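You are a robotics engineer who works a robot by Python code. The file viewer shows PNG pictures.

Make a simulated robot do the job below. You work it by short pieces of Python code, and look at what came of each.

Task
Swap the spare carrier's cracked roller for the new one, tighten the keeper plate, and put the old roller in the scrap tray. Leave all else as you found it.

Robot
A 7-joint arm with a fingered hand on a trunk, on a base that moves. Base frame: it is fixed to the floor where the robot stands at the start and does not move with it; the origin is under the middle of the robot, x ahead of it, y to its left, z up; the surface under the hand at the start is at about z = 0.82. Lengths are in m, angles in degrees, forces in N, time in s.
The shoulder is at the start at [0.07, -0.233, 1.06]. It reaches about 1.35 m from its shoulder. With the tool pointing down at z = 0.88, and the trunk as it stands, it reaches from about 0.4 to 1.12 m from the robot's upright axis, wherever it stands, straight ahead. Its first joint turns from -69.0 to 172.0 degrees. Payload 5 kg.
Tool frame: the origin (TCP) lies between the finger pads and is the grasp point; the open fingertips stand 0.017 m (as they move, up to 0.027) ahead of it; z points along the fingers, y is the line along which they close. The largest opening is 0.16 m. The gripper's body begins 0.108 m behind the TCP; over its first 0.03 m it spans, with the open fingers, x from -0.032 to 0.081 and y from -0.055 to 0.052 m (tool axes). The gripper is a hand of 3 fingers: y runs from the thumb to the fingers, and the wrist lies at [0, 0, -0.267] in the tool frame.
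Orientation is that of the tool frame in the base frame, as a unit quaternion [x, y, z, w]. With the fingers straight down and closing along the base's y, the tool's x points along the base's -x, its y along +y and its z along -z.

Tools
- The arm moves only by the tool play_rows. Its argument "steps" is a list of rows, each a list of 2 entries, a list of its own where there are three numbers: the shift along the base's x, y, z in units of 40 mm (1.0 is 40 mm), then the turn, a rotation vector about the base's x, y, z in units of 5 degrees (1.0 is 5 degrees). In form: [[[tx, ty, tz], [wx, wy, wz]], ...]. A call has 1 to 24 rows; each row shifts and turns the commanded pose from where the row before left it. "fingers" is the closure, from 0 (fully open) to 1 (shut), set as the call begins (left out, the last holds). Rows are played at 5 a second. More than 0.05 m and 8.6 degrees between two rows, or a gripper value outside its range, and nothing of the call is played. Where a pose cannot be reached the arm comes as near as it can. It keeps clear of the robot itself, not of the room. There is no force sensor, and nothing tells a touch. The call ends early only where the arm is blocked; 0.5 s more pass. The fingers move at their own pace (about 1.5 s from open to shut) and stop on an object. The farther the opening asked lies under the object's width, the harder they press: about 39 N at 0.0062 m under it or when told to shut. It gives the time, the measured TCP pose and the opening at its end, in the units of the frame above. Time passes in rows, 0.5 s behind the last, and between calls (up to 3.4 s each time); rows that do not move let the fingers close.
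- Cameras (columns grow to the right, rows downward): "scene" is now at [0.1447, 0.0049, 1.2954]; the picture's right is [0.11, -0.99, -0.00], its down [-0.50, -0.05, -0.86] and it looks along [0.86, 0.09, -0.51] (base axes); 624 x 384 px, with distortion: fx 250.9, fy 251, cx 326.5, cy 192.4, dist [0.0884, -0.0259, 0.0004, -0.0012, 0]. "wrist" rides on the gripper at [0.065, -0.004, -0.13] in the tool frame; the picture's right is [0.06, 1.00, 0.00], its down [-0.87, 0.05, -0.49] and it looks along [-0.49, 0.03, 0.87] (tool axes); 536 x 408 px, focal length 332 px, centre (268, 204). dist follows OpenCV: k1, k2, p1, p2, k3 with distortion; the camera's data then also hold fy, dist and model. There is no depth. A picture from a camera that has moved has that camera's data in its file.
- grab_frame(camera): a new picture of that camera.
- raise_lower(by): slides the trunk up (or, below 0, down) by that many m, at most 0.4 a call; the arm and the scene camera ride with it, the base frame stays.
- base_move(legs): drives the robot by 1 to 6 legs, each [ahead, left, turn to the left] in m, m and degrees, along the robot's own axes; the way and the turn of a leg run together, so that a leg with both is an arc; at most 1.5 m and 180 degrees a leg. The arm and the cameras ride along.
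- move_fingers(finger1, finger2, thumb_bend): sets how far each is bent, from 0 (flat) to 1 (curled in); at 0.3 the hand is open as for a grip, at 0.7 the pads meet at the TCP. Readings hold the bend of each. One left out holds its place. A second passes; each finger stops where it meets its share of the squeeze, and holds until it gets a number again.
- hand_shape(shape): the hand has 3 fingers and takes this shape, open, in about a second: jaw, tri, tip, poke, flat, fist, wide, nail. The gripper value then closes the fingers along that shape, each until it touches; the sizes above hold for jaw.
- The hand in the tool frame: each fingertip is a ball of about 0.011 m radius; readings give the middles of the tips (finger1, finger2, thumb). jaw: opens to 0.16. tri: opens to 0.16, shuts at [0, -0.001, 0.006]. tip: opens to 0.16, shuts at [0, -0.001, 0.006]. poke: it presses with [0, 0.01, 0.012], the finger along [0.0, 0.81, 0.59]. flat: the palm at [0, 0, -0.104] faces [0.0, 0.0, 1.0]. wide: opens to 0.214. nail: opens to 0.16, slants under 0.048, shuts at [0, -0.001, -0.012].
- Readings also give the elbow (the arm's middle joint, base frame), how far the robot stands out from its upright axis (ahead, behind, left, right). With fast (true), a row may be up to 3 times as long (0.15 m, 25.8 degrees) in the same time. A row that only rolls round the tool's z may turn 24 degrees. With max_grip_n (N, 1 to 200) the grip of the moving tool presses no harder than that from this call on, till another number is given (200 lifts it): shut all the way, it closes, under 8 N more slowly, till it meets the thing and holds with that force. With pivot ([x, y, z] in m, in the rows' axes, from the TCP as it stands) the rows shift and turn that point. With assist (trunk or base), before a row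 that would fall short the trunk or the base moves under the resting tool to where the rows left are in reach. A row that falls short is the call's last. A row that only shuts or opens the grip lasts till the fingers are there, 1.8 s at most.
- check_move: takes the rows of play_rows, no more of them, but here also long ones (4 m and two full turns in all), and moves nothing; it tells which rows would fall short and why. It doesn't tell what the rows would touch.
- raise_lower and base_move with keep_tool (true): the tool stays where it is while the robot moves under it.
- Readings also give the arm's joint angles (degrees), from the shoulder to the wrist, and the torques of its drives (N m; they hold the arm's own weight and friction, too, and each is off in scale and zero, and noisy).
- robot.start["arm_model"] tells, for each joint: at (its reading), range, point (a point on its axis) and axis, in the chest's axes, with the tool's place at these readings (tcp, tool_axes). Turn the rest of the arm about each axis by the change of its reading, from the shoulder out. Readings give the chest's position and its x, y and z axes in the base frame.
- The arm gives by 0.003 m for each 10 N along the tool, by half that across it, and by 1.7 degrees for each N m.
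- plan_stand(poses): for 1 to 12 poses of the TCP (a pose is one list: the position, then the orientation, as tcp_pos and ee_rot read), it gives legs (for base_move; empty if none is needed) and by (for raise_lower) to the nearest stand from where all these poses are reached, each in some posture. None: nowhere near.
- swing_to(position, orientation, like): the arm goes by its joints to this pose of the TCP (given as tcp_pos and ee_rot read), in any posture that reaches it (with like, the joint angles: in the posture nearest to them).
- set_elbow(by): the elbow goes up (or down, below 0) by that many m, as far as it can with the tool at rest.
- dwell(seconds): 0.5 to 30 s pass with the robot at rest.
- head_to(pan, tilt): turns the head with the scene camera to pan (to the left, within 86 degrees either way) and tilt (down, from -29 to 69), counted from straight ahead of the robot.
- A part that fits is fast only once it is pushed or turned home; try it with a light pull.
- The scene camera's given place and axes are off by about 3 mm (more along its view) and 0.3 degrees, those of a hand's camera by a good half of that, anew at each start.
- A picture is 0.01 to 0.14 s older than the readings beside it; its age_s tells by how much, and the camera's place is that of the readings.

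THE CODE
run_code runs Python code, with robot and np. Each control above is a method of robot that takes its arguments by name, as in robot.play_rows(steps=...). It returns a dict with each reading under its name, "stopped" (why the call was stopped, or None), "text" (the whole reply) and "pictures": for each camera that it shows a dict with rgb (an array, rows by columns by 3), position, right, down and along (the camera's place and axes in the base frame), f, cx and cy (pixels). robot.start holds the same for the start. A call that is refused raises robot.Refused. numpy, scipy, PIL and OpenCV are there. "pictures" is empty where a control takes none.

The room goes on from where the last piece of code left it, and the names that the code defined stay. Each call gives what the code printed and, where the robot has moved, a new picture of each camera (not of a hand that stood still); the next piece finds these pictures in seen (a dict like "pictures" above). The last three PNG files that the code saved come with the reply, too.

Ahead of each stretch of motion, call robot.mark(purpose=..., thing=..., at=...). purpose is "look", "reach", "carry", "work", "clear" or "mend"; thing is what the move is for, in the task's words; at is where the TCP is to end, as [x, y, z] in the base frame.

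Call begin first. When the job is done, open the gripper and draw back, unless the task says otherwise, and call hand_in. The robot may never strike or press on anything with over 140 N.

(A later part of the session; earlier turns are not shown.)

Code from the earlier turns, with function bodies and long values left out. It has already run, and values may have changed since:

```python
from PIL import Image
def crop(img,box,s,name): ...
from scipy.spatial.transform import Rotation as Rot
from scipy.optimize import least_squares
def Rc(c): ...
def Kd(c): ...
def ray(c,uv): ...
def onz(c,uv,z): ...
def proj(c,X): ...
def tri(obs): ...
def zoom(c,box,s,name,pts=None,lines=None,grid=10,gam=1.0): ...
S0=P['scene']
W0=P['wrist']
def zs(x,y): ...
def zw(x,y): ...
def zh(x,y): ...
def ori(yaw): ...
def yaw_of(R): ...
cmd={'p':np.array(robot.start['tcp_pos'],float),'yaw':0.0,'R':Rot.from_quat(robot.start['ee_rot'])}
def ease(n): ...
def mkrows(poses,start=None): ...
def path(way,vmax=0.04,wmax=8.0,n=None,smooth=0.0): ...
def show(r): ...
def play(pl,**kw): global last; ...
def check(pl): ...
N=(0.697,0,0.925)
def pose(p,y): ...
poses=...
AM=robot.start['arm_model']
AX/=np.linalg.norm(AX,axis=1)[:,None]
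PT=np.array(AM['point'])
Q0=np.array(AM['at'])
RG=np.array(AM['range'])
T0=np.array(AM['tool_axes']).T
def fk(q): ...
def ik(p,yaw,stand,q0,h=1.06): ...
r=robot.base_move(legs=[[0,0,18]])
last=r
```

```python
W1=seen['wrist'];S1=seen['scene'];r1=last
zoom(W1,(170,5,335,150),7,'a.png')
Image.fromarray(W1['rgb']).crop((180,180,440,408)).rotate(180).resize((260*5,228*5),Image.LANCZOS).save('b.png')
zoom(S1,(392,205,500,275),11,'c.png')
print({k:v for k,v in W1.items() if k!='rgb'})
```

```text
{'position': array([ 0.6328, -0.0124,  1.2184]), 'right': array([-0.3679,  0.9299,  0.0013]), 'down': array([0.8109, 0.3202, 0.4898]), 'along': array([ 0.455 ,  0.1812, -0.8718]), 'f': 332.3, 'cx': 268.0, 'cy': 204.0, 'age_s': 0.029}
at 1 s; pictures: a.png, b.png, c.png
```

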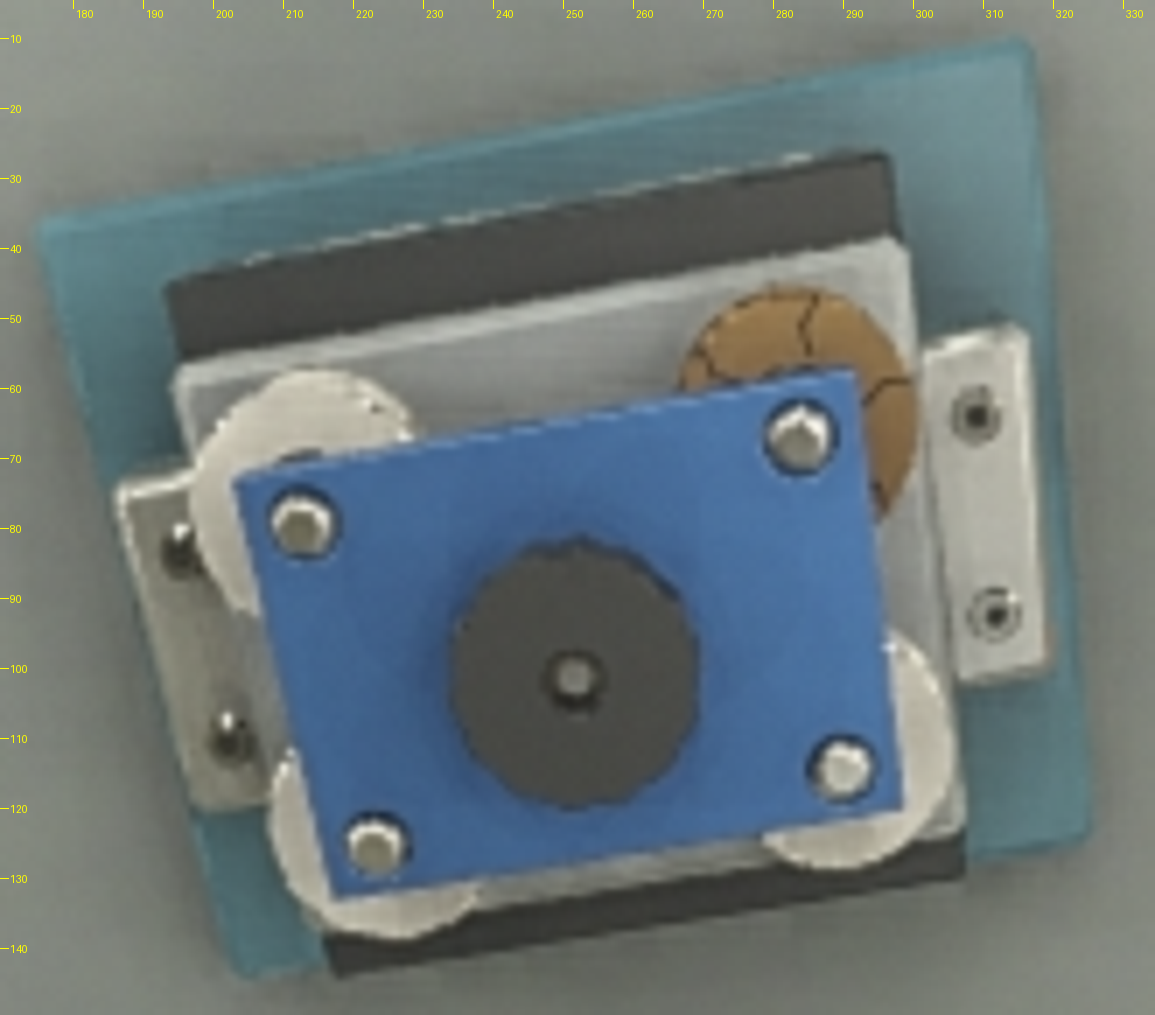

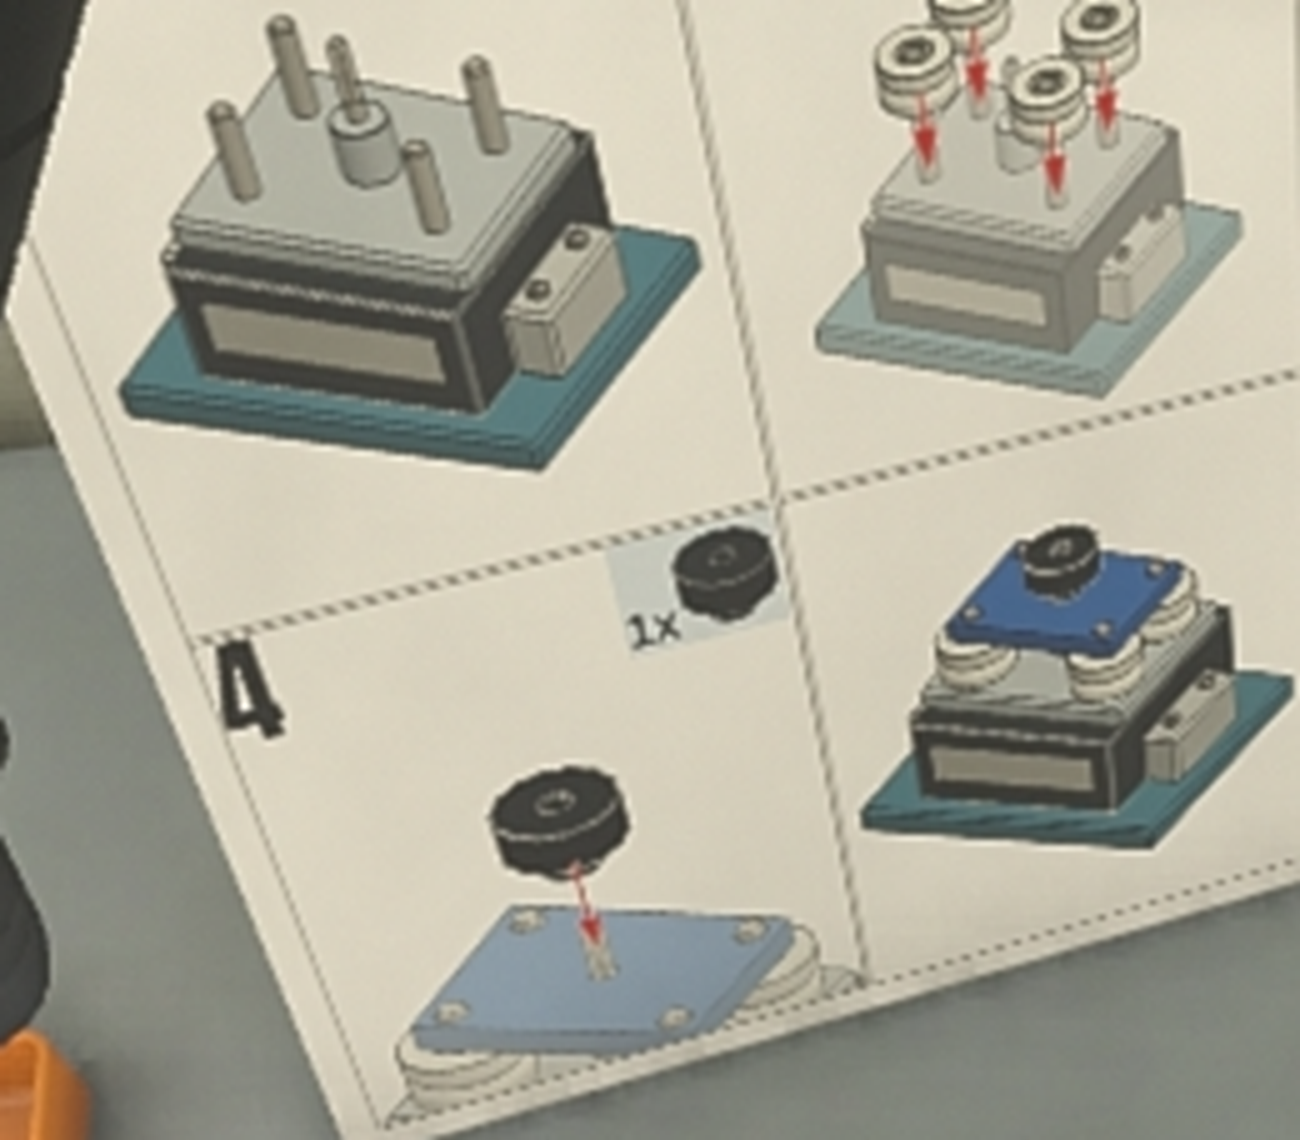

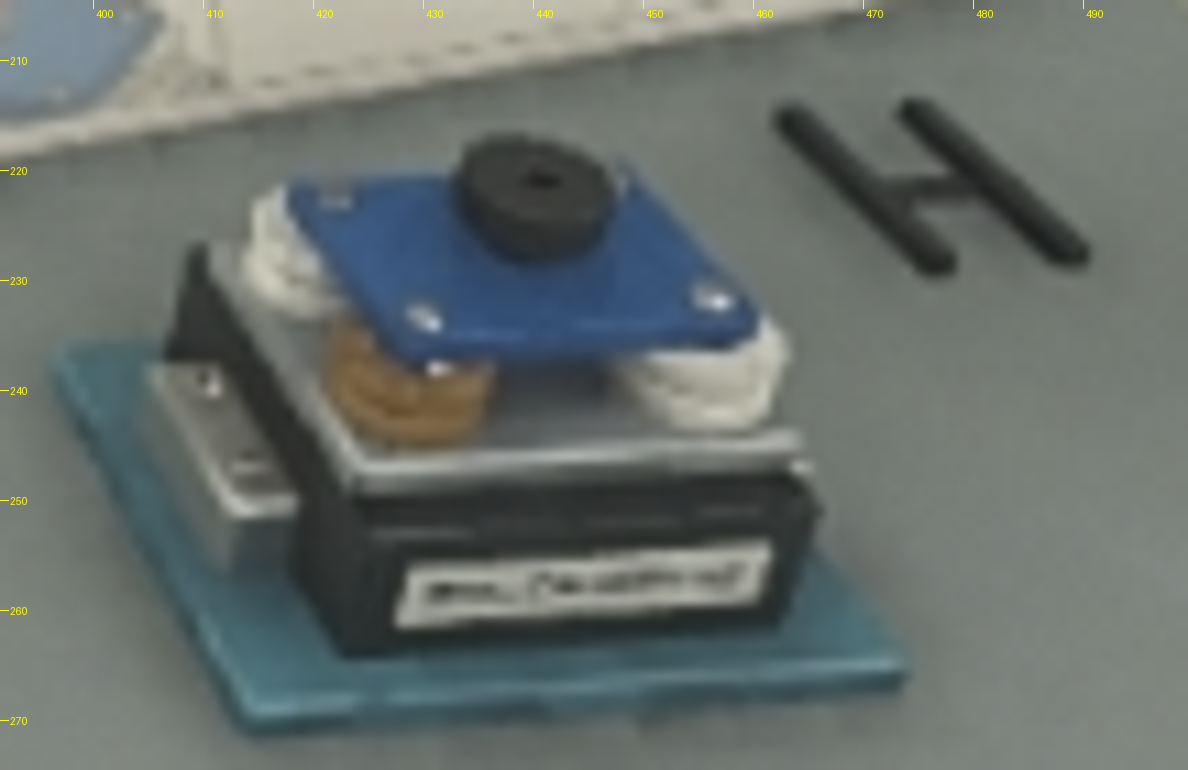

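```python
def z1(x,y): return np.array((170+x/7-.5,5+y/7-.5))
for nm,uv in dict(Cr=z1(800,438),NR=z1(301,525),FR=z1(375,848),FL=z1(843,769)).items(): print(nm,onz(W1,uv,0.908))
print('nut',onz(W1,z1(574,680),0.922))
robot.mark(purpose='reach',thing="keeper plate's thumb nut",at=[0.697,0.0,0.985])
r=play(path([((0.697,0.0,0.985),-55)]),fingers=0.5);W2=r['pictures']['wrist'];S2=r['pictures']['scene'];r2=r
```

```text
Cr [0.6627 0.0146 0.908 ]
NR [ 0.6953 -0.0401  0.908 ]
FR [ 0.7314 -0.0187  0.908 ]
FL [0.6983 0.0359 0.908 ]
nut [ 0.6976 -0.0018  0.922 ]
t 4.8 stop None tcp [0.6967 0.0021 0.9858] err mm [-0.3  2.1  0.8] yaw -55.03 (cmd -55.00) tilt [-0.21 -0.15] w 0.0796
  tips [[0.0151, 0.0515, 0.0068], [-0.0149, 0.0515, 0.0063], [-0.0001, -0.051, 0.005]] bend [0.5, 0.5, 0.5]
  q [140.5, 36.7, -123.4, 114.8, -74.2, 35.1, 144.1] tau [39.3, -11.68, 14.76, -10.18, 0.04, 0.13, 0.14] chest [0.0052, -0.0029, 1.0579]
Traceback (most recent call last):
  File "code10", line 5, in <module>
    r=play(path([((0.697,0.0,0.985),-55)]),fingers=0.5);W2=r['pictures']['wrist'];S2=r['pictures']['scene'];r2=r
                                                           ~~~~~~~~~~~~~^^^^^^^^^
KeyError: 'wrist'
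at 5 s; pictures: scene, wrist
```

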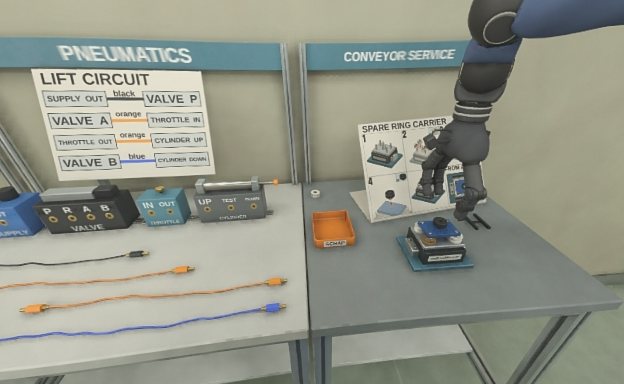

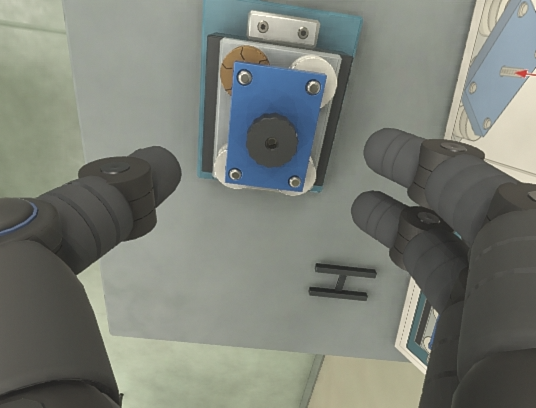

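```python
def grab(cam='wrist'):
    r=robot.grab_frame(camera=cam); c=dict(r['pictures'][cam]); c['r']={k:v for k,v in r.items() if k not in('pictures',)}
    return c
W2=grab();print(W2['r']['text']);print({k:v for k,v in W2.items() if k not in('rgb','r')});print({k:v for k,v in seen['wrist'].items() if k not in('rgb','r')})
S2=seen['scene']
zoom(W2,(195,0,365,200),6,'a.png')
zoom(W2,(295,250,390,315),10,'b.png')
```

```text
taken
{'position': array([0.656 , 0.0526, 1.1155]), 'right': array([ 0.7817,  0.6237, -0.0032]), 'down': array([ 0.5444, -0.6799,  0.4912]), 'along': array([ 0.3042, -0.3856, -0.871 ]), 'f': 332.3, 'cx': 268.0, 'cy': 204.0, 'age_s': 0.055}
{'position': array([0.656 , 0.0526, 1.1155]), 'right': array([ 0.7817,  0.6237, -0.0032]), 'down': array([ 0.5444, -0.6799,  0.4912]), 'along': array([ 0.3042, -0.3856, -0.871 ]), 'f': 332.3, 'cx': 268.0, 'cy': 204.0, 'age_s': 0.055}
at 5 s; pictures: a.png, b.png
```

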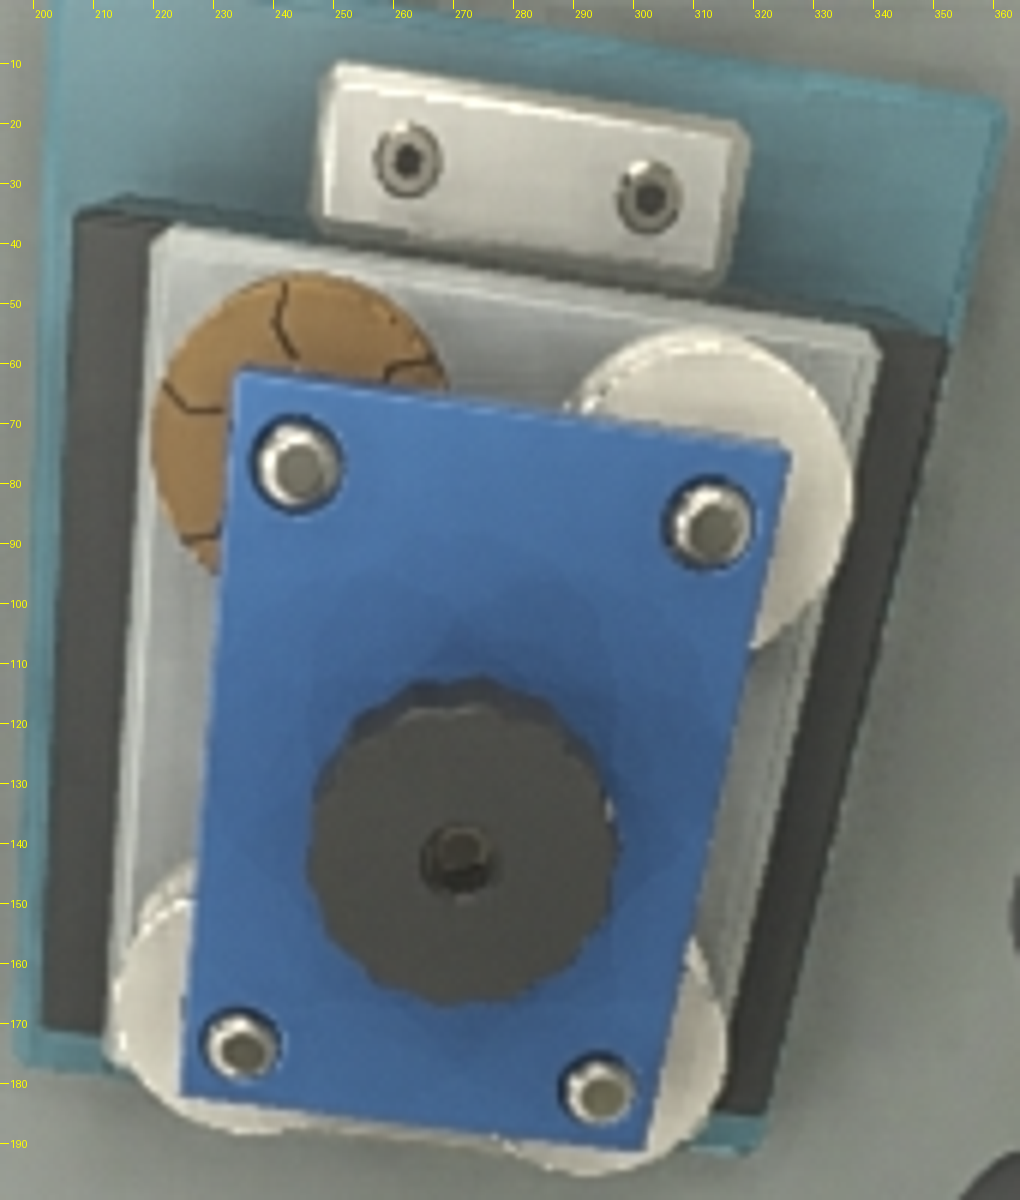

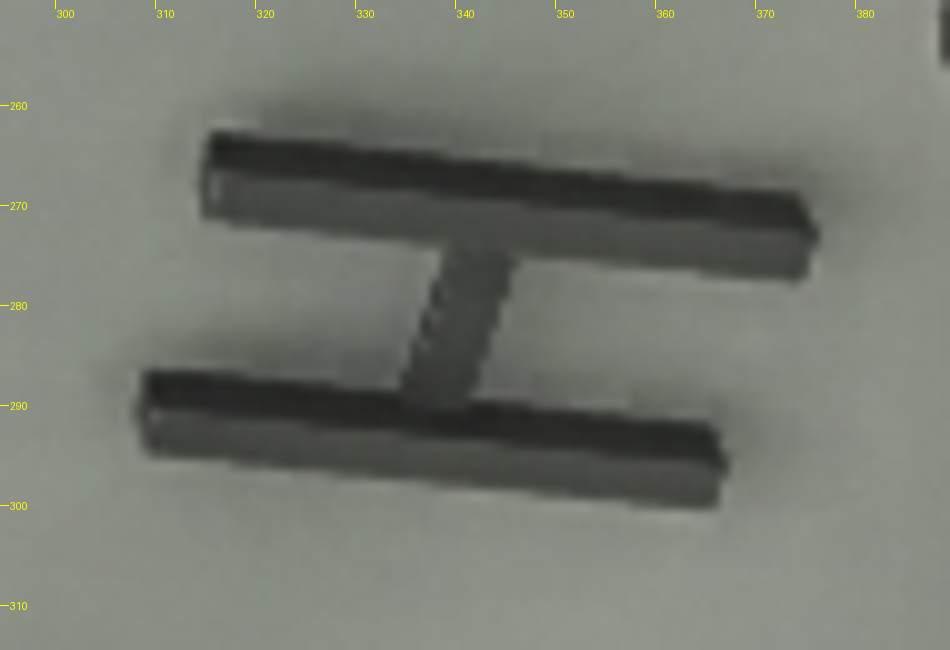

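```python
def z2(x,y): return np.array((195+x/6-.5,0+y/6-.5))
def z2h(x,y): return np.array((295+x/10-.5,250+y/10-.5))
VIEWS={'W0':W0,'W1':W1,'W2':W2}
OBS={
'pinCr':{'W0':zw(1052,541),'W1':z1(800,441),'W2':z2(299,467)},
'pinNR':{'W0':zw(575,750),'W1':z1(301,527),'W2':z2(712,528)},
'pinFR':{'W0':zw(643,994),'W1':z1(375,850),'W2':z2(600,1095)},
'pinFL':{'W1':z1(844,771),'W2':z2(241,1051)},
'cCr':{'W0':zw(1101,470),'W1':z1(853,371),'W2':z2(236,372)},
'cNR':{'W0':zw(497,729),'W1':z1(234,482),'W2':z2(792,454)},
'cFR':{'W0':zw(598,1045),'W1':z1(335,899),'W2':z2(645,1150)},
'cFL':{'W1':z1(903,807),'W2':z2(182,1094)},
'nut':{'W1':z1(575,681),'W2':z2(459,859)},
'stud':{'W1':z1(574,677),'W2':z2(460,845)},
'sL1':{'W1':z1(976,416),'W2':z2(408,160)},
'sL2':{'W1':z1(995,615),'W2':z2(650,198)},
'sR1':{'W0':zw(290,765),'W1':z1(181,551)},
'sR2':{'W0':zw(339,909),'W1':z1(230,742)},
'H1n':{'W0':zh(400,172),'W2':z2h(204,192)},'H1f':{'W0':zh(577,508),'W2':z2h(812,256)},
'H2n':{'W0':zh(170,270),'W2':z2h(140,430)},'H2f':{'W0':zh(352,593),'W2':z2h(723,486)},
}
# swap check of FR/FL naming by single-view estimates
for k,o in OBS.items(): print(k,{v:np.round(onz(VIEWS[v],np.array(uv),0.908 if k[0] in 'pc' else 0.92 if k in('nut','stud') else 0.83 if k[0]=='H' else 0.855),4)[:2] for v,uv in o.items()})
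```

```text
pinCr {'W0': array([0.6613, 0.0143]), 'W1': array([0.663 , 0.0148]), 'W2': array([0.664 , 0.0191])}
pinNR {'W0': array([ 0.6934, -0.0401]), 'W1': array([ 0.6956, -0.04  ]), 'W2': array([0.6997, 0.0402])}
pinFR {'W0': array([ 0.7292, -0.0189]), 'W1': array([ 0.7316, -0.0186]), 'W2': array([ 0.7319, -0.0142])}
pinFL {'W1': array([0.6985, 0.0361]), 'W2': array([ 0.6963, -0.0355])}
cCr {'W0': array([0.6519, 0.017 ]), 'W1': array([0.6533, 0.0177]), 'W2': array([0.6541, 0.0222])}
cNR {'W0': array([ 0.6911, -0.0517]), 'W1': array([ 0.6935, -0.0493]), 'W2': array([0.7011, 0.0502])}
cFR {'W0': array([ 0.7377, -0.0229]), 'W1': array([ 0.7401, -0.0216]), 'W2': array([ 0.7406, -0.0163])}
cFL {'W1': array([0.7   , 0.0454]), 'W2': array([ 0.6942, -0.0442])}
nut {'W1': array([ 0.6981, -0.0016]), 'W2': array([0.6988, 0.0009])}
stud {'W1': array([ 0.6977, -0.0019]), 'W2': array([0.698 , 0.0021])}
sL1 {'W1': array([0.6557, 0.0418]), 'W2': array([0.656 , 0.0452])}
sL2 {'W1': array([0.6799, 0.0563]), 'W2': array([0.6804, 0.0597])}
sR1 {'W0': array([ 0.715 , -0.0573]), 'W1': array([ 0.7161, -0.0603])}
sR2 {'W0': array([ 0.7393, -0.0429]), 'W1': array([ 0.7406, -0.0457])}
H1n {'W0': array([ 0.8474, -0.1102]), 'W2': array([ 0.8475, -0.1056])}
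H1f {'W0': array([ 0.9047, -0.0754]), 'W2': array([ 0.9069, -0.0699])}
H2n {'W0': array([ 0.8658, -0.1403]), 'W2': array([ 0.8659, -0.1366])}
H2f {'W0': array([ 0.9228, -0.1064]), 'W2': array([ 0.9251, -0.1004])}
at 5 s; pictures: none, as the robot has not moved
```

```python
for a,b in (('pinNR','pinFL'),('cNR','cFL')):
    OBS[a]['W2'],OBS[b]['W2']=OBS[b]['W2'],OBS[a]['W2']
HE=np.zeros(6)   # correction in camera frame: translation, rotvec
def corr(c,h=None,d=None):
    h=HE if h is None else h
    R=Rc(c);p=np.array(c['position'])+R@h[:3];R=R@Rot.from_rotvec(h[3:6]).as_matrix()
    if d is not None: p=p+d[:3];R=Rot.from_rotvec(d[3:]).as_matrix()@R
    o=dict(c);o.update(position=p,right=R[:,0],down=R[:,1],along=R[:,2]);return o
def pj(c,X):
    Y=(np.atleast_2d(X)-c['position'])@np.array([c['right'],c['down'],c['along']]).T
    return Y[:,:2]/Y[:,2:]*c['f']+[c['cx'],c['cy']]
def bundle(VIEWS,OBS,sig={},verbose=True):
    vs=list(VIEWS);ks=list(OBS)
    X0=np.array([tri([(VIEWS[v],np.array(uv)) for v,uv in OBS[k].items()])[0] for k in ks])
    def un(x): return x[:6],x[6:6+6*len(vs)].reshape(-1,6),x[6+6*len(vs):].reshape(-1,3)
    def f(x):
        h,D,X=un(x);C={v:corr(VIEWS[v],h,D[i]) for i,v in enumerate(vs)}
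        res=[h[:3]/0.002,h[3:]/np.radians(0.2)]
        for i,v in enumerate(vs):
            s=sig.get(v,(0.0003,0.05));res+= [D[i,:3]/s[0],D[i,3:]/np.radians(s[1])]
        for j,k in enumerate(ks):
            for v,uv in OBS[k].items(): res.append((pj(C[v],X[j])[0]-uv)/0.35)
        return np.concatenate(res)
    s=least_squares(f,np.r_[np.zeros(6+6*len(vs)),X0.ravel()],x_scale=1e-3,loss='soft_l1',f_scale=2)
    h,D,X=un(s.x);cov=np.linalg.inv(s.jac.T@s.jac);sd=np.sqrt(np.diag(cov));sh,sD,sX=un(sd)
    C={v:corr(VIEWS[v],h,D[i]) for i,v in enumerate(vs)}
    if verbose:
        print('cost',s.cost,'HE mm',h[:3]*1e3,'deg',np.degrees(h[3:]),'sd',sh[:3]*1e3,np.degrees(sh[3:]))
        for i,v in enumerate(vs): print(v,np.round(D[i,:3]*1e3,2),np.round(np.degrees(D[i,3:]),3))
        for j,k in enumerate(ks): print(k,X[j],'sd',np.round(sX[j]*1e3,1),{v:np.round(pj(C[v],X[j])[0]-uv,1).tolist() for v,uv in OBS[k].items()})
    return h,C,dict(zip(ks,X))
h,C,PX=bundle(VIEWS,OBS,{'W0':(0.001,0.1)})
```

```text
cost 11.672589265734983 HE mm [-0.4666  1.9739  1.0348] deg [-0.1746  0.1373  0.1851] sd [0.7593 1.4243 1.9224] [0.1945 0.1517 0.176 ]
W0 [ 0.53 -0.16  0.1 ] [ 0.025  0.026 -0.055]
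W1 [-0.02  0.04  0.  ] [ 0.007 -0.    -0.006]
W2 [-0.03 -0.03 -0.01] [-0.011 -0.008  0.015]
pinCr [0.666  0.0167 0.9068] sd [0.6 0.6 2.7] {'W0': [-0.0, 0.1], 'W1': [-0.0, 0.1], 'W2': [-0.1, -0.1]}
pinNR [ 0.6984 -0.0383  0.9069] sd [0.5 0.6 2.6] {'W0': [-0.1, 0.3], 'W1': [0.1, -0.0], 'W2': [-0.1, -0.1]}
pinFR [ 0.7344 -0.0169  0.9069] sd [0.6 0.6 2.6] {'W0': [-0.0, 0.2], 'W1': [0.1, -0.3], 'W2': [0.1, 0.0]}
pinFL [0.7016 0.038  0.9079] sd [0.7 0.6 3.4] {'W1': [-0.1, 0.2], 'W2': [-0.1, -0.1]}
cCr [0.6562 0.0198 0.9062] sd [0.6 0.6 2.7] {'W0': [0.1, -0.4], 'W1': [0.0, 0.1], 'W2': [0.1, 0.2]}
cNR [ 0.6969 -0.0483  0.9037] sd [0.6 0.6 2.6] {'W0': [0.1, 0.2], 'W1': [-0.2, -0.2], 'W2': [0.1, -0.2]}
cFR [ 0.744  -0.0198  0.9048] sd [0.6 0.6 2.6] {'W0': [-0.1, 0.2], 'W1': [0.2, 0.1], 'W2': [-0.2, -0.0]}
cFL [0.7039 0.048  0.9042] sd [0.7 0.6 3.6] {'W1': [-0.1, 0.2], 'W2': [-0.1, -0.1]}
nut [ 0.6997 -0.0001  0.9249] sd [0.6 0.6 2.9] {'W1': [0.0, -0.0], 'W2': [0.0, 0.0]}
stud [ 0.7001 -0.0002  0.92  ] sd [0.6 0.6 2.9] {'W1': [0.1, -0.3], 'W2': [0.2, 0.1]}
sL1 [0.6582 0.0432 0.8597] sd [0.6 0.6 3.9] {'W1': [0.0, -0.0], 'W2': [0.0, 0.0]}
sL2 [0.6822 0.0574 0.8601] sd [0.6 0.6 4.4] {'W1': [0.0, -0.0], 'W2': [0.0, 0.0]}
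sR1 [ 0.7179 -0.0578  0.8592] sd [0.7 0.8 2.9] {'W0': [0.0, -0.1], 'W1': [-0.1, 0.1]}
sR2 [ 0.7422 -0.0435  0.8589] sd [0.8 0.8 2.9] {'W0': [0.0, -0.1], 'W1': [-0.0, 0.1]}
H1n [ 0.8516 -0.1093  0.829 ] sd [1.2 1.  3. ] {'W0': [0.0, -0.7], 'W2': [0.3, 0.3]}
H1f [ 0.9119 -0.0738  0.828 ] sd [1.5 1.1 3.1] {'W0': [0.0, 0.2], 'W2': [-0.1, -0.1]}
H2n [ 0.8693 -0.1398  0.8301] sd [1.3 1.1 3.1] {'W0': [-0.0, -0.6], 'W2': [0.3, 0.3]}
H2f [ 0.9307 -0.105   0.8275] sd [1.7 1.2 3.2] {'W0': [0.0, 0.3], 'W2': [-0.2, -0.2]}
at 5 s; pictures: none, as the robot has not moved
```

```python
def Tt(r): return np.array(r['tcp_pos']),Rot.from_quat(r['ee_rot'])
r2=last
for r,c in ((robot.start,W0),(r1,W1),(r2,W2)):
    p,R=Tt(r);print(R.inv().apply(c['position']-p),(R.inv()*Rot.from_matrix(Rc(c))).as_rotvec(degrees=True))
CT=np.mean([Tt(r)[1].inv().apply(c['position']-Tt(r)[0]) for r,c in ((robot.start,W0),(r1,W1))],0)
CR=Rot.concatenate([Tt(r)[1].inv()*Rot.from_matrix(Rc(c)) for r,c in ((robot.start,W0),(r1,W1))]).mean()
def toolpose(c):
    R=Rot.from_matrix(Rc(c))*CR.inv();return np.array(c['position'])-R.apply(CT),R
p,R=toolpose(W2);print(p,yaw_of(R),np.degrees(R.apply([0,0,1])[:2]))
def toolcam(h=None):
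    M=CR.as_matrix();return corr(dict(position=CT,right=M[:,0],down=M[:,1],along=M[:,2],f=332.3,cx=268.,cy=204.),h)
def sphere_outline(c,X,rad):
    v=X-c['position'];d=np.linalg.norm(v);v=v/d;a=np.cross(v,[1,0,0]);a/=np.linalg.norm(a);b=np.cross(v,a)
    t=np.linspace(0,2*np.pi,60)[:,None];s=rad/d
    return pj(c,c['position']+v*np.sqrt(1-s*s)+s*(np.cos(t)*a+np.sin(t)*b))
L=[sphere_outline(toolcam(h),np.array(t),0.011) for t in r2['fingertips']]
zoom(W2,(335,115,445,250),8,'a.png',lines=L,gam=0.7);zoom(W2,(100,130,200,230),8,'b.png',lines=L,gam=0.7)
```

```text
[ 0.0657 -0.0034 -0.1299] [-23.605  -22.1465  84.3479]
[ 0.0649 -0.0039 -0.1297] [-23.5312 -22.1756  84.2835]
[ 0.0647 -0.005  -0.1297] [-23.6457 -22.089   84.346 ]
[0.6961 0.001  0.9857] -55.03172126109556 [-0.1267 -0.0917]
at 5 s; pictures: a.png, b.png
```

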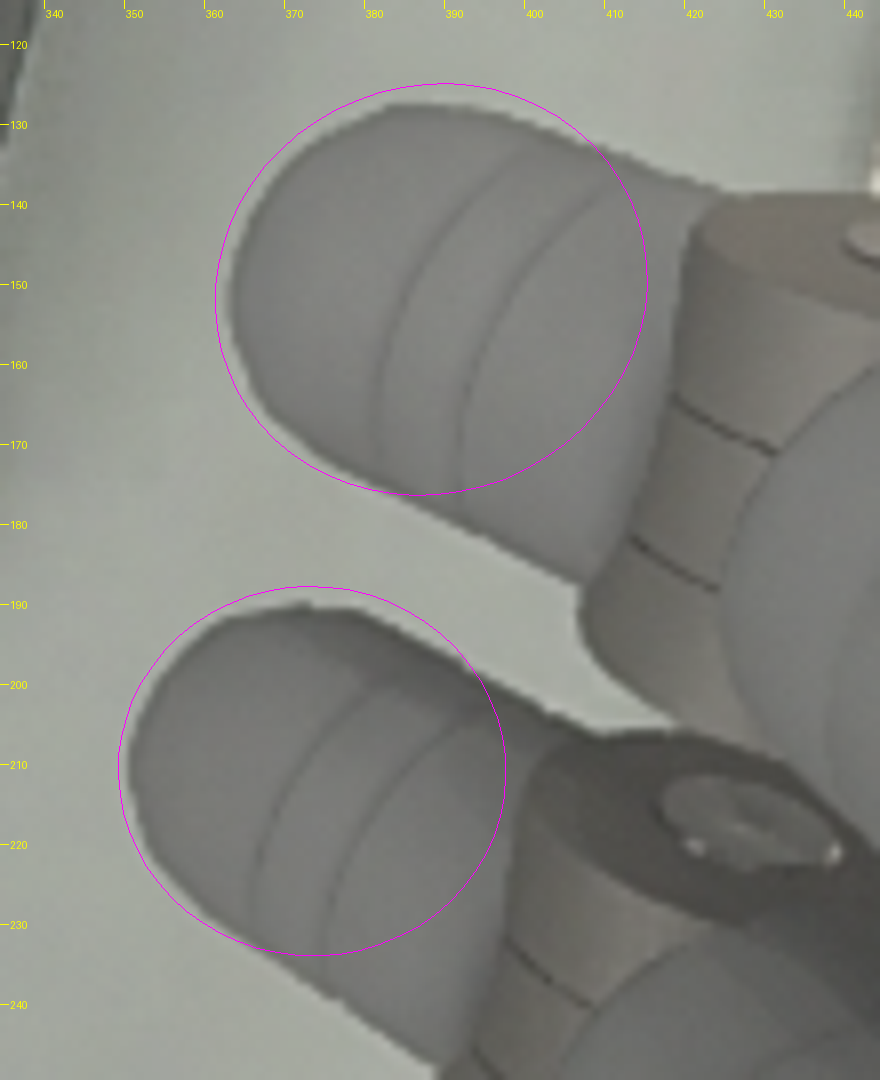

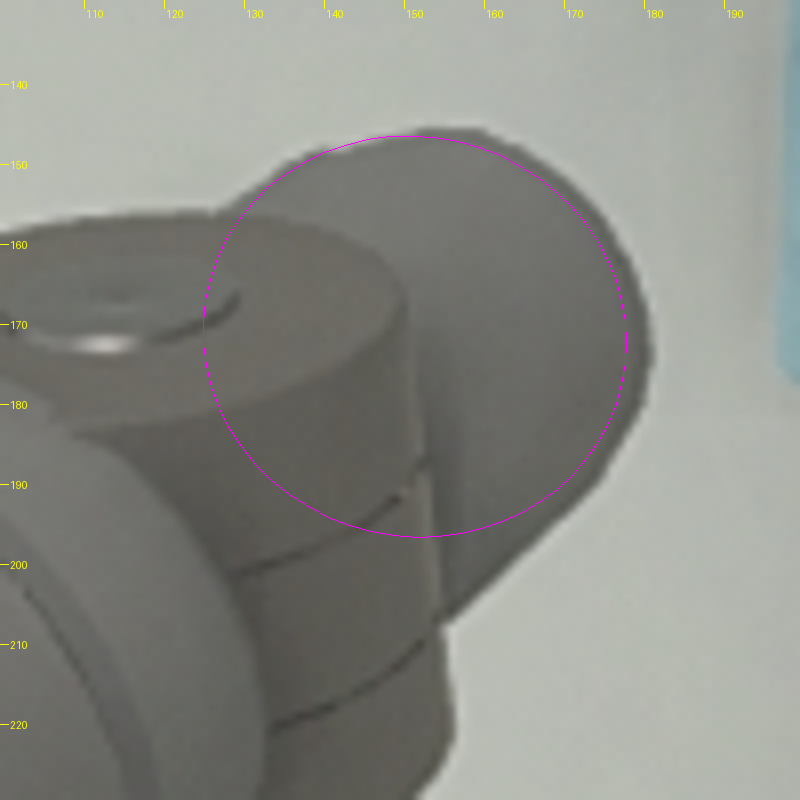

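```python
from scipy.ndimage import map_coordinates, gaussian_filter
def samp(img,P):
    img=img.astype(float)
    return np.stack([map_coordinates(img[...,k],[P[...,1],P[...,0]],order=1,mode='nearest') for k in range(3)],-1)
def edge_search(img,P,Nn,rng=4,sign=0,w=None,thr=6):
    s=np.arange(-rng,rng+.01,.25);Q=P[:,None,:]+s[None,:,None]*Nn[:,None,:]
    V=samp(img,Q);D=np.zeros_like(V);D[:,2:-2]=V[:,4:]-V[:,:-4]
    if w is not None: G=D@np.array(w,float)
    elif sign: G=sign*D.mean(-1)
    else: G=np.linalg.norm(D,axis=-1)/1.7
    out=[];ok=[]
    for i in range(len(P)):
        j=G[i].argmax();a,b=max(j-4,0),min(j+5,len(s));g=np.clip(G[i,a:b]-.5*G[i,j],0,None)
        out.append(P[i]+Nn[i]*((g*s[a:b]).sum()/max(g.sum(),1e-9)));ok.append(G[i,j]>thr and 2<j<len(s)-3)
    return np.array(out),np.array(ok)
FT=[]
nomtips=lambda w:np.array([[0.015,w/2+0.011,0.0063],[-0.015,w/2+0.011,0.0063],[0,-w/2-0.0115,0.0052]])
for c,tips in ((W0,np.array([[0.015,0.0897,0.0065],[-0.015,0.0897,0.0065],[0,-0.0915,0.0053]])),(W2,np.array([[0.015,0.0513,0.0065],[-0.015,0.0513,0.0065],[0,-0.051,0.005]]))):
    for i,t in enumerate(tips):
        O=sphere_outline(toolcam(h),t,0.0115 if i==2 else 0.0105)[:-1];cen=O.mean(0);Nn=O-cen;Nn/=np.linalg.norm(Nn,axis=1)[:,None]
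        d=np.array([0.8,-0.6]) if i==2 else np.array([-0.85,-0.5]);m=Nn@d>0.35
        E,ok=edge_search(c['rgb'],O[m],Nn[m],rng=6,sign=1);FT.append((t,i,E[ok],c))
def fres(h,rad,dt=None):
    tc=toolcam(h);res=[]
    for k,(t,i,E,c) in enumerate(FT):
        v=np.c_[(E-[268,204])/332.3,np.ones(len(E))]@Rc(tc).T;v/=np.linalg.norm(v,axis=1)[:,None]
        tt=t+(0 if dt is None else dt[k])
        res.append(np.linalg.norm(np.cross(tt-tc['position'],v),axis=1)-rad[int(i==2)])
    return res
s=least_squares(lambda x:np.r_[np.concatenate(fres(x[:6],x[6:8],x[8:].reshape(-1,3)))/0.0003,x[:3]/0.002,x[3:6]/np.radians(.2),x[8:]/0.0004],np.r_[np.zeros(6),0.0105,0.012,np.zeros(18)],x_scale=1e-3,loss='soft_l1')
print(s.x[:3]*1e3,np.degrees(s.x[3:6]),s.x[6:8],s.cost);print(np.sqrt(np.diag(np.linalg.inv(s.jac.T@s.jac)))[:8]*1e3);print(s.x[8:].reshape(-1,3)*1e3)
print('tool-frame shift',CR.apply(s.x[:3])*1e3,'bundle',CR.apply(h[:3])*1e3)
def circ(cen,rad,n=48):
    t=np.linspace(0,2*np.pi,n+1);return np.array(cen)+rad*np.c_[np.cos(t),np.sin(t),0*t]
nx=PX['nut']
zoom(W2,(238,105,305,175),14,'a.png',lines=[pj(C['W2'],circ(nx,0.0157)),pj(C['W2'],circ(nx-[0,0,0.011],0.0157))],gam=0.6)
zoom(W0,(405,85,520,190),9,'b.png',gam=1.0)
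```

```text
[-0.3369  2.3181  0.5339] [-0.0298 -0.107   0.1104] [0.0102 0.0115] 11.779120839294336
[0.7285 0.5659 0.4952 3.4841 3.7249 2.3303 0.1393 0.1835]
[[ 0.2998  0.2131 -0.0435]
 [ 0.0166  0.1655 -0.1185]
 [-0.0053  0.0889  0.0235]
 [ 0.1094 -0.3145  0.1374]
 [-0.1464 -0.3406  0.0375]
 [-0.1691  0.0903 -0.0221]]
tool-frame shift [-2.2981 -0.192  -0.674 ] bundle [-2.2527 -0.3251 -0.0687]
at 5 s; pictures: a.png, b.png
```

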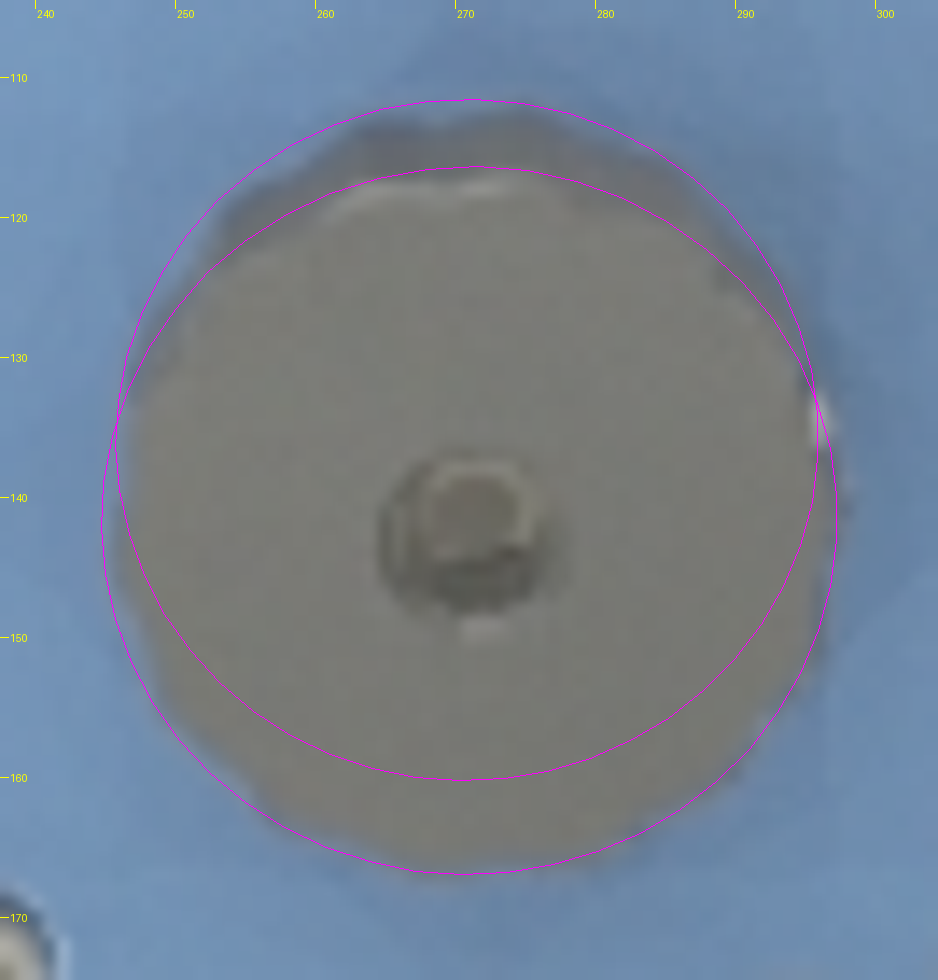

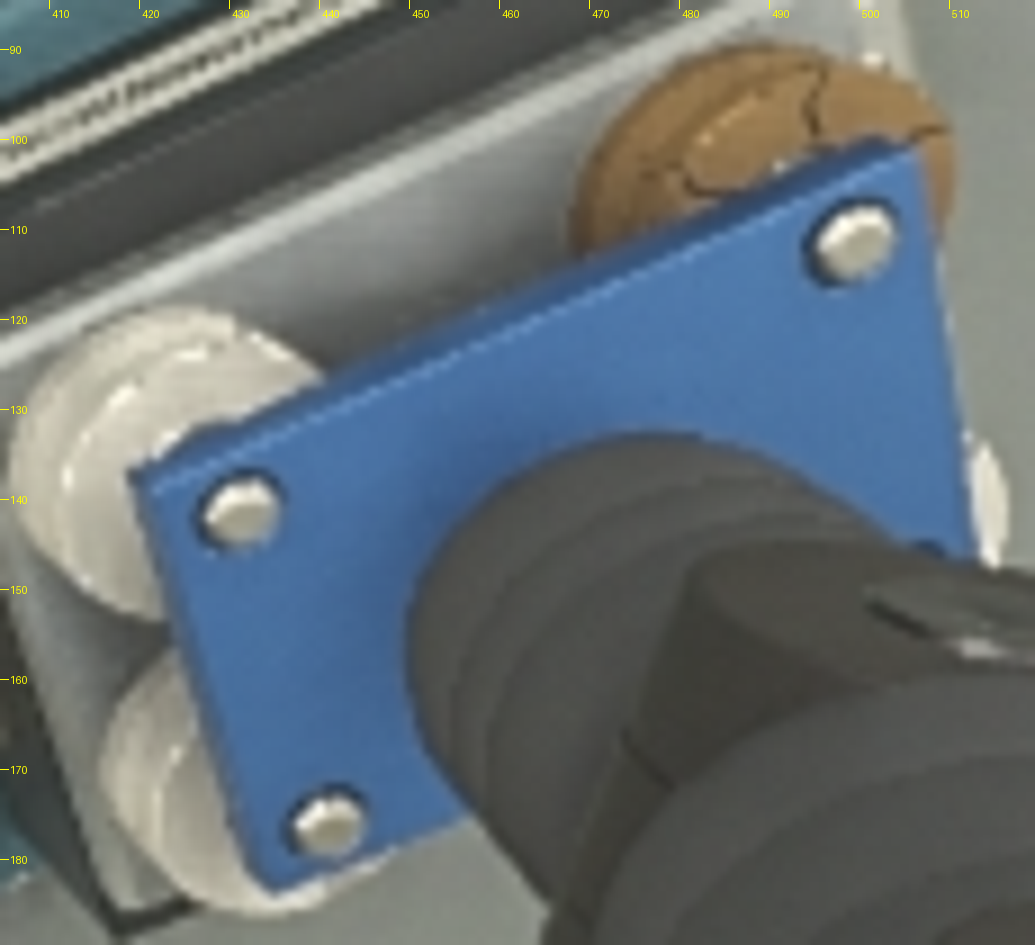

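```python
hp=s.x[:6].copy()
HE=np.r_[(h[:3]+hp[:3])/2,(h[3:]+hp[3:])/2]
cmd['p']=np.array([0.6963,0.0013,0.9857])
AXN=np.array([0.7000,-0.0001])
def tcp_for(xy,z,yaw,off=(0,0.0028)):
    o=ori(yaw).apply([off[0],off[1],0]);return np.array([xy[0]-o[0],xy[1]-o[1],z])
g=tcp_for(AXN,0.9255,-76)
robot.mark(purpose='reach',thing="keeper plate's thumb nut",at=g.tolist())
r=play(path([(tcp_for(AXN,0.955,-72),-72),(g,-76)],vmax=0.016,wmax=8),fingers=0.72)
W3=grab();p,R=toolpose(W3);print(p,yaw_of(R))
```

```text
t 6.4 stop None tcp [ 0.6986 -0.0003  0.9257] err mm [1.3 0.5 0.2] yaw -75.62 (cmd -76.00) tilt [-0.41  0.03] w 0.044
  tips [[0.0149, 0.0336, 0.0069], [-0.0155, 0.0331, 0.0069], [0.0001, -0.0349, 0.0055]] bend [0.59, 0.59, 0.59]
  q [135.7, 38.1, -123.4, 117.2, -72.0, 29.7, 167.0] tau [40.71, -11.92, 15.91, -8.41, 0.14, -0.01, 0.12] chest [0.0054, -0.003, 1.0583]
[ 0.6961 -0.0011  0.9272] -75.85155236943444
at 6 s; pictures: scene, wrist
```

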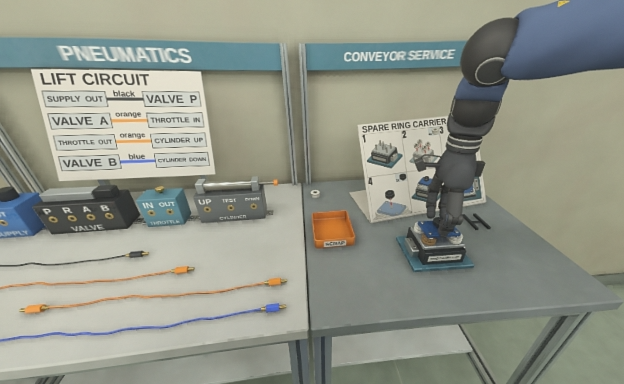

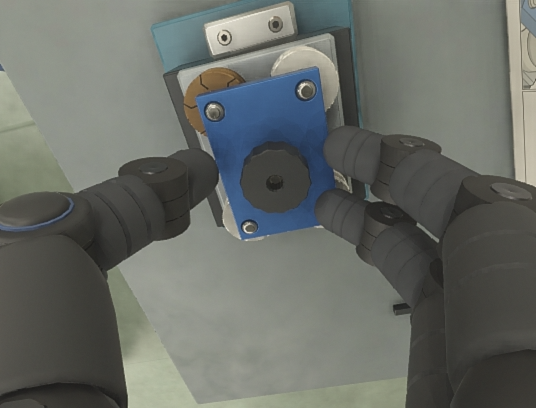

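```python
c=corr(W3)
zoom(W3,(185,10,345,245),5,'a.png',pts=pj(c,np.array([PX[k] for k in PX])),lines=[pj(c,circ(nx,0.0152)),pj(c,circ(nx-[0,0,0.011],0.0152))],gam=0.75)
zoom(W3,(230,132,320,222),12,'b.png',pts=pj(c,np.array([PX[k] for k in PX])),gam=0.6)
```

```text
at 6 s; pictures: a.png, b.png
```

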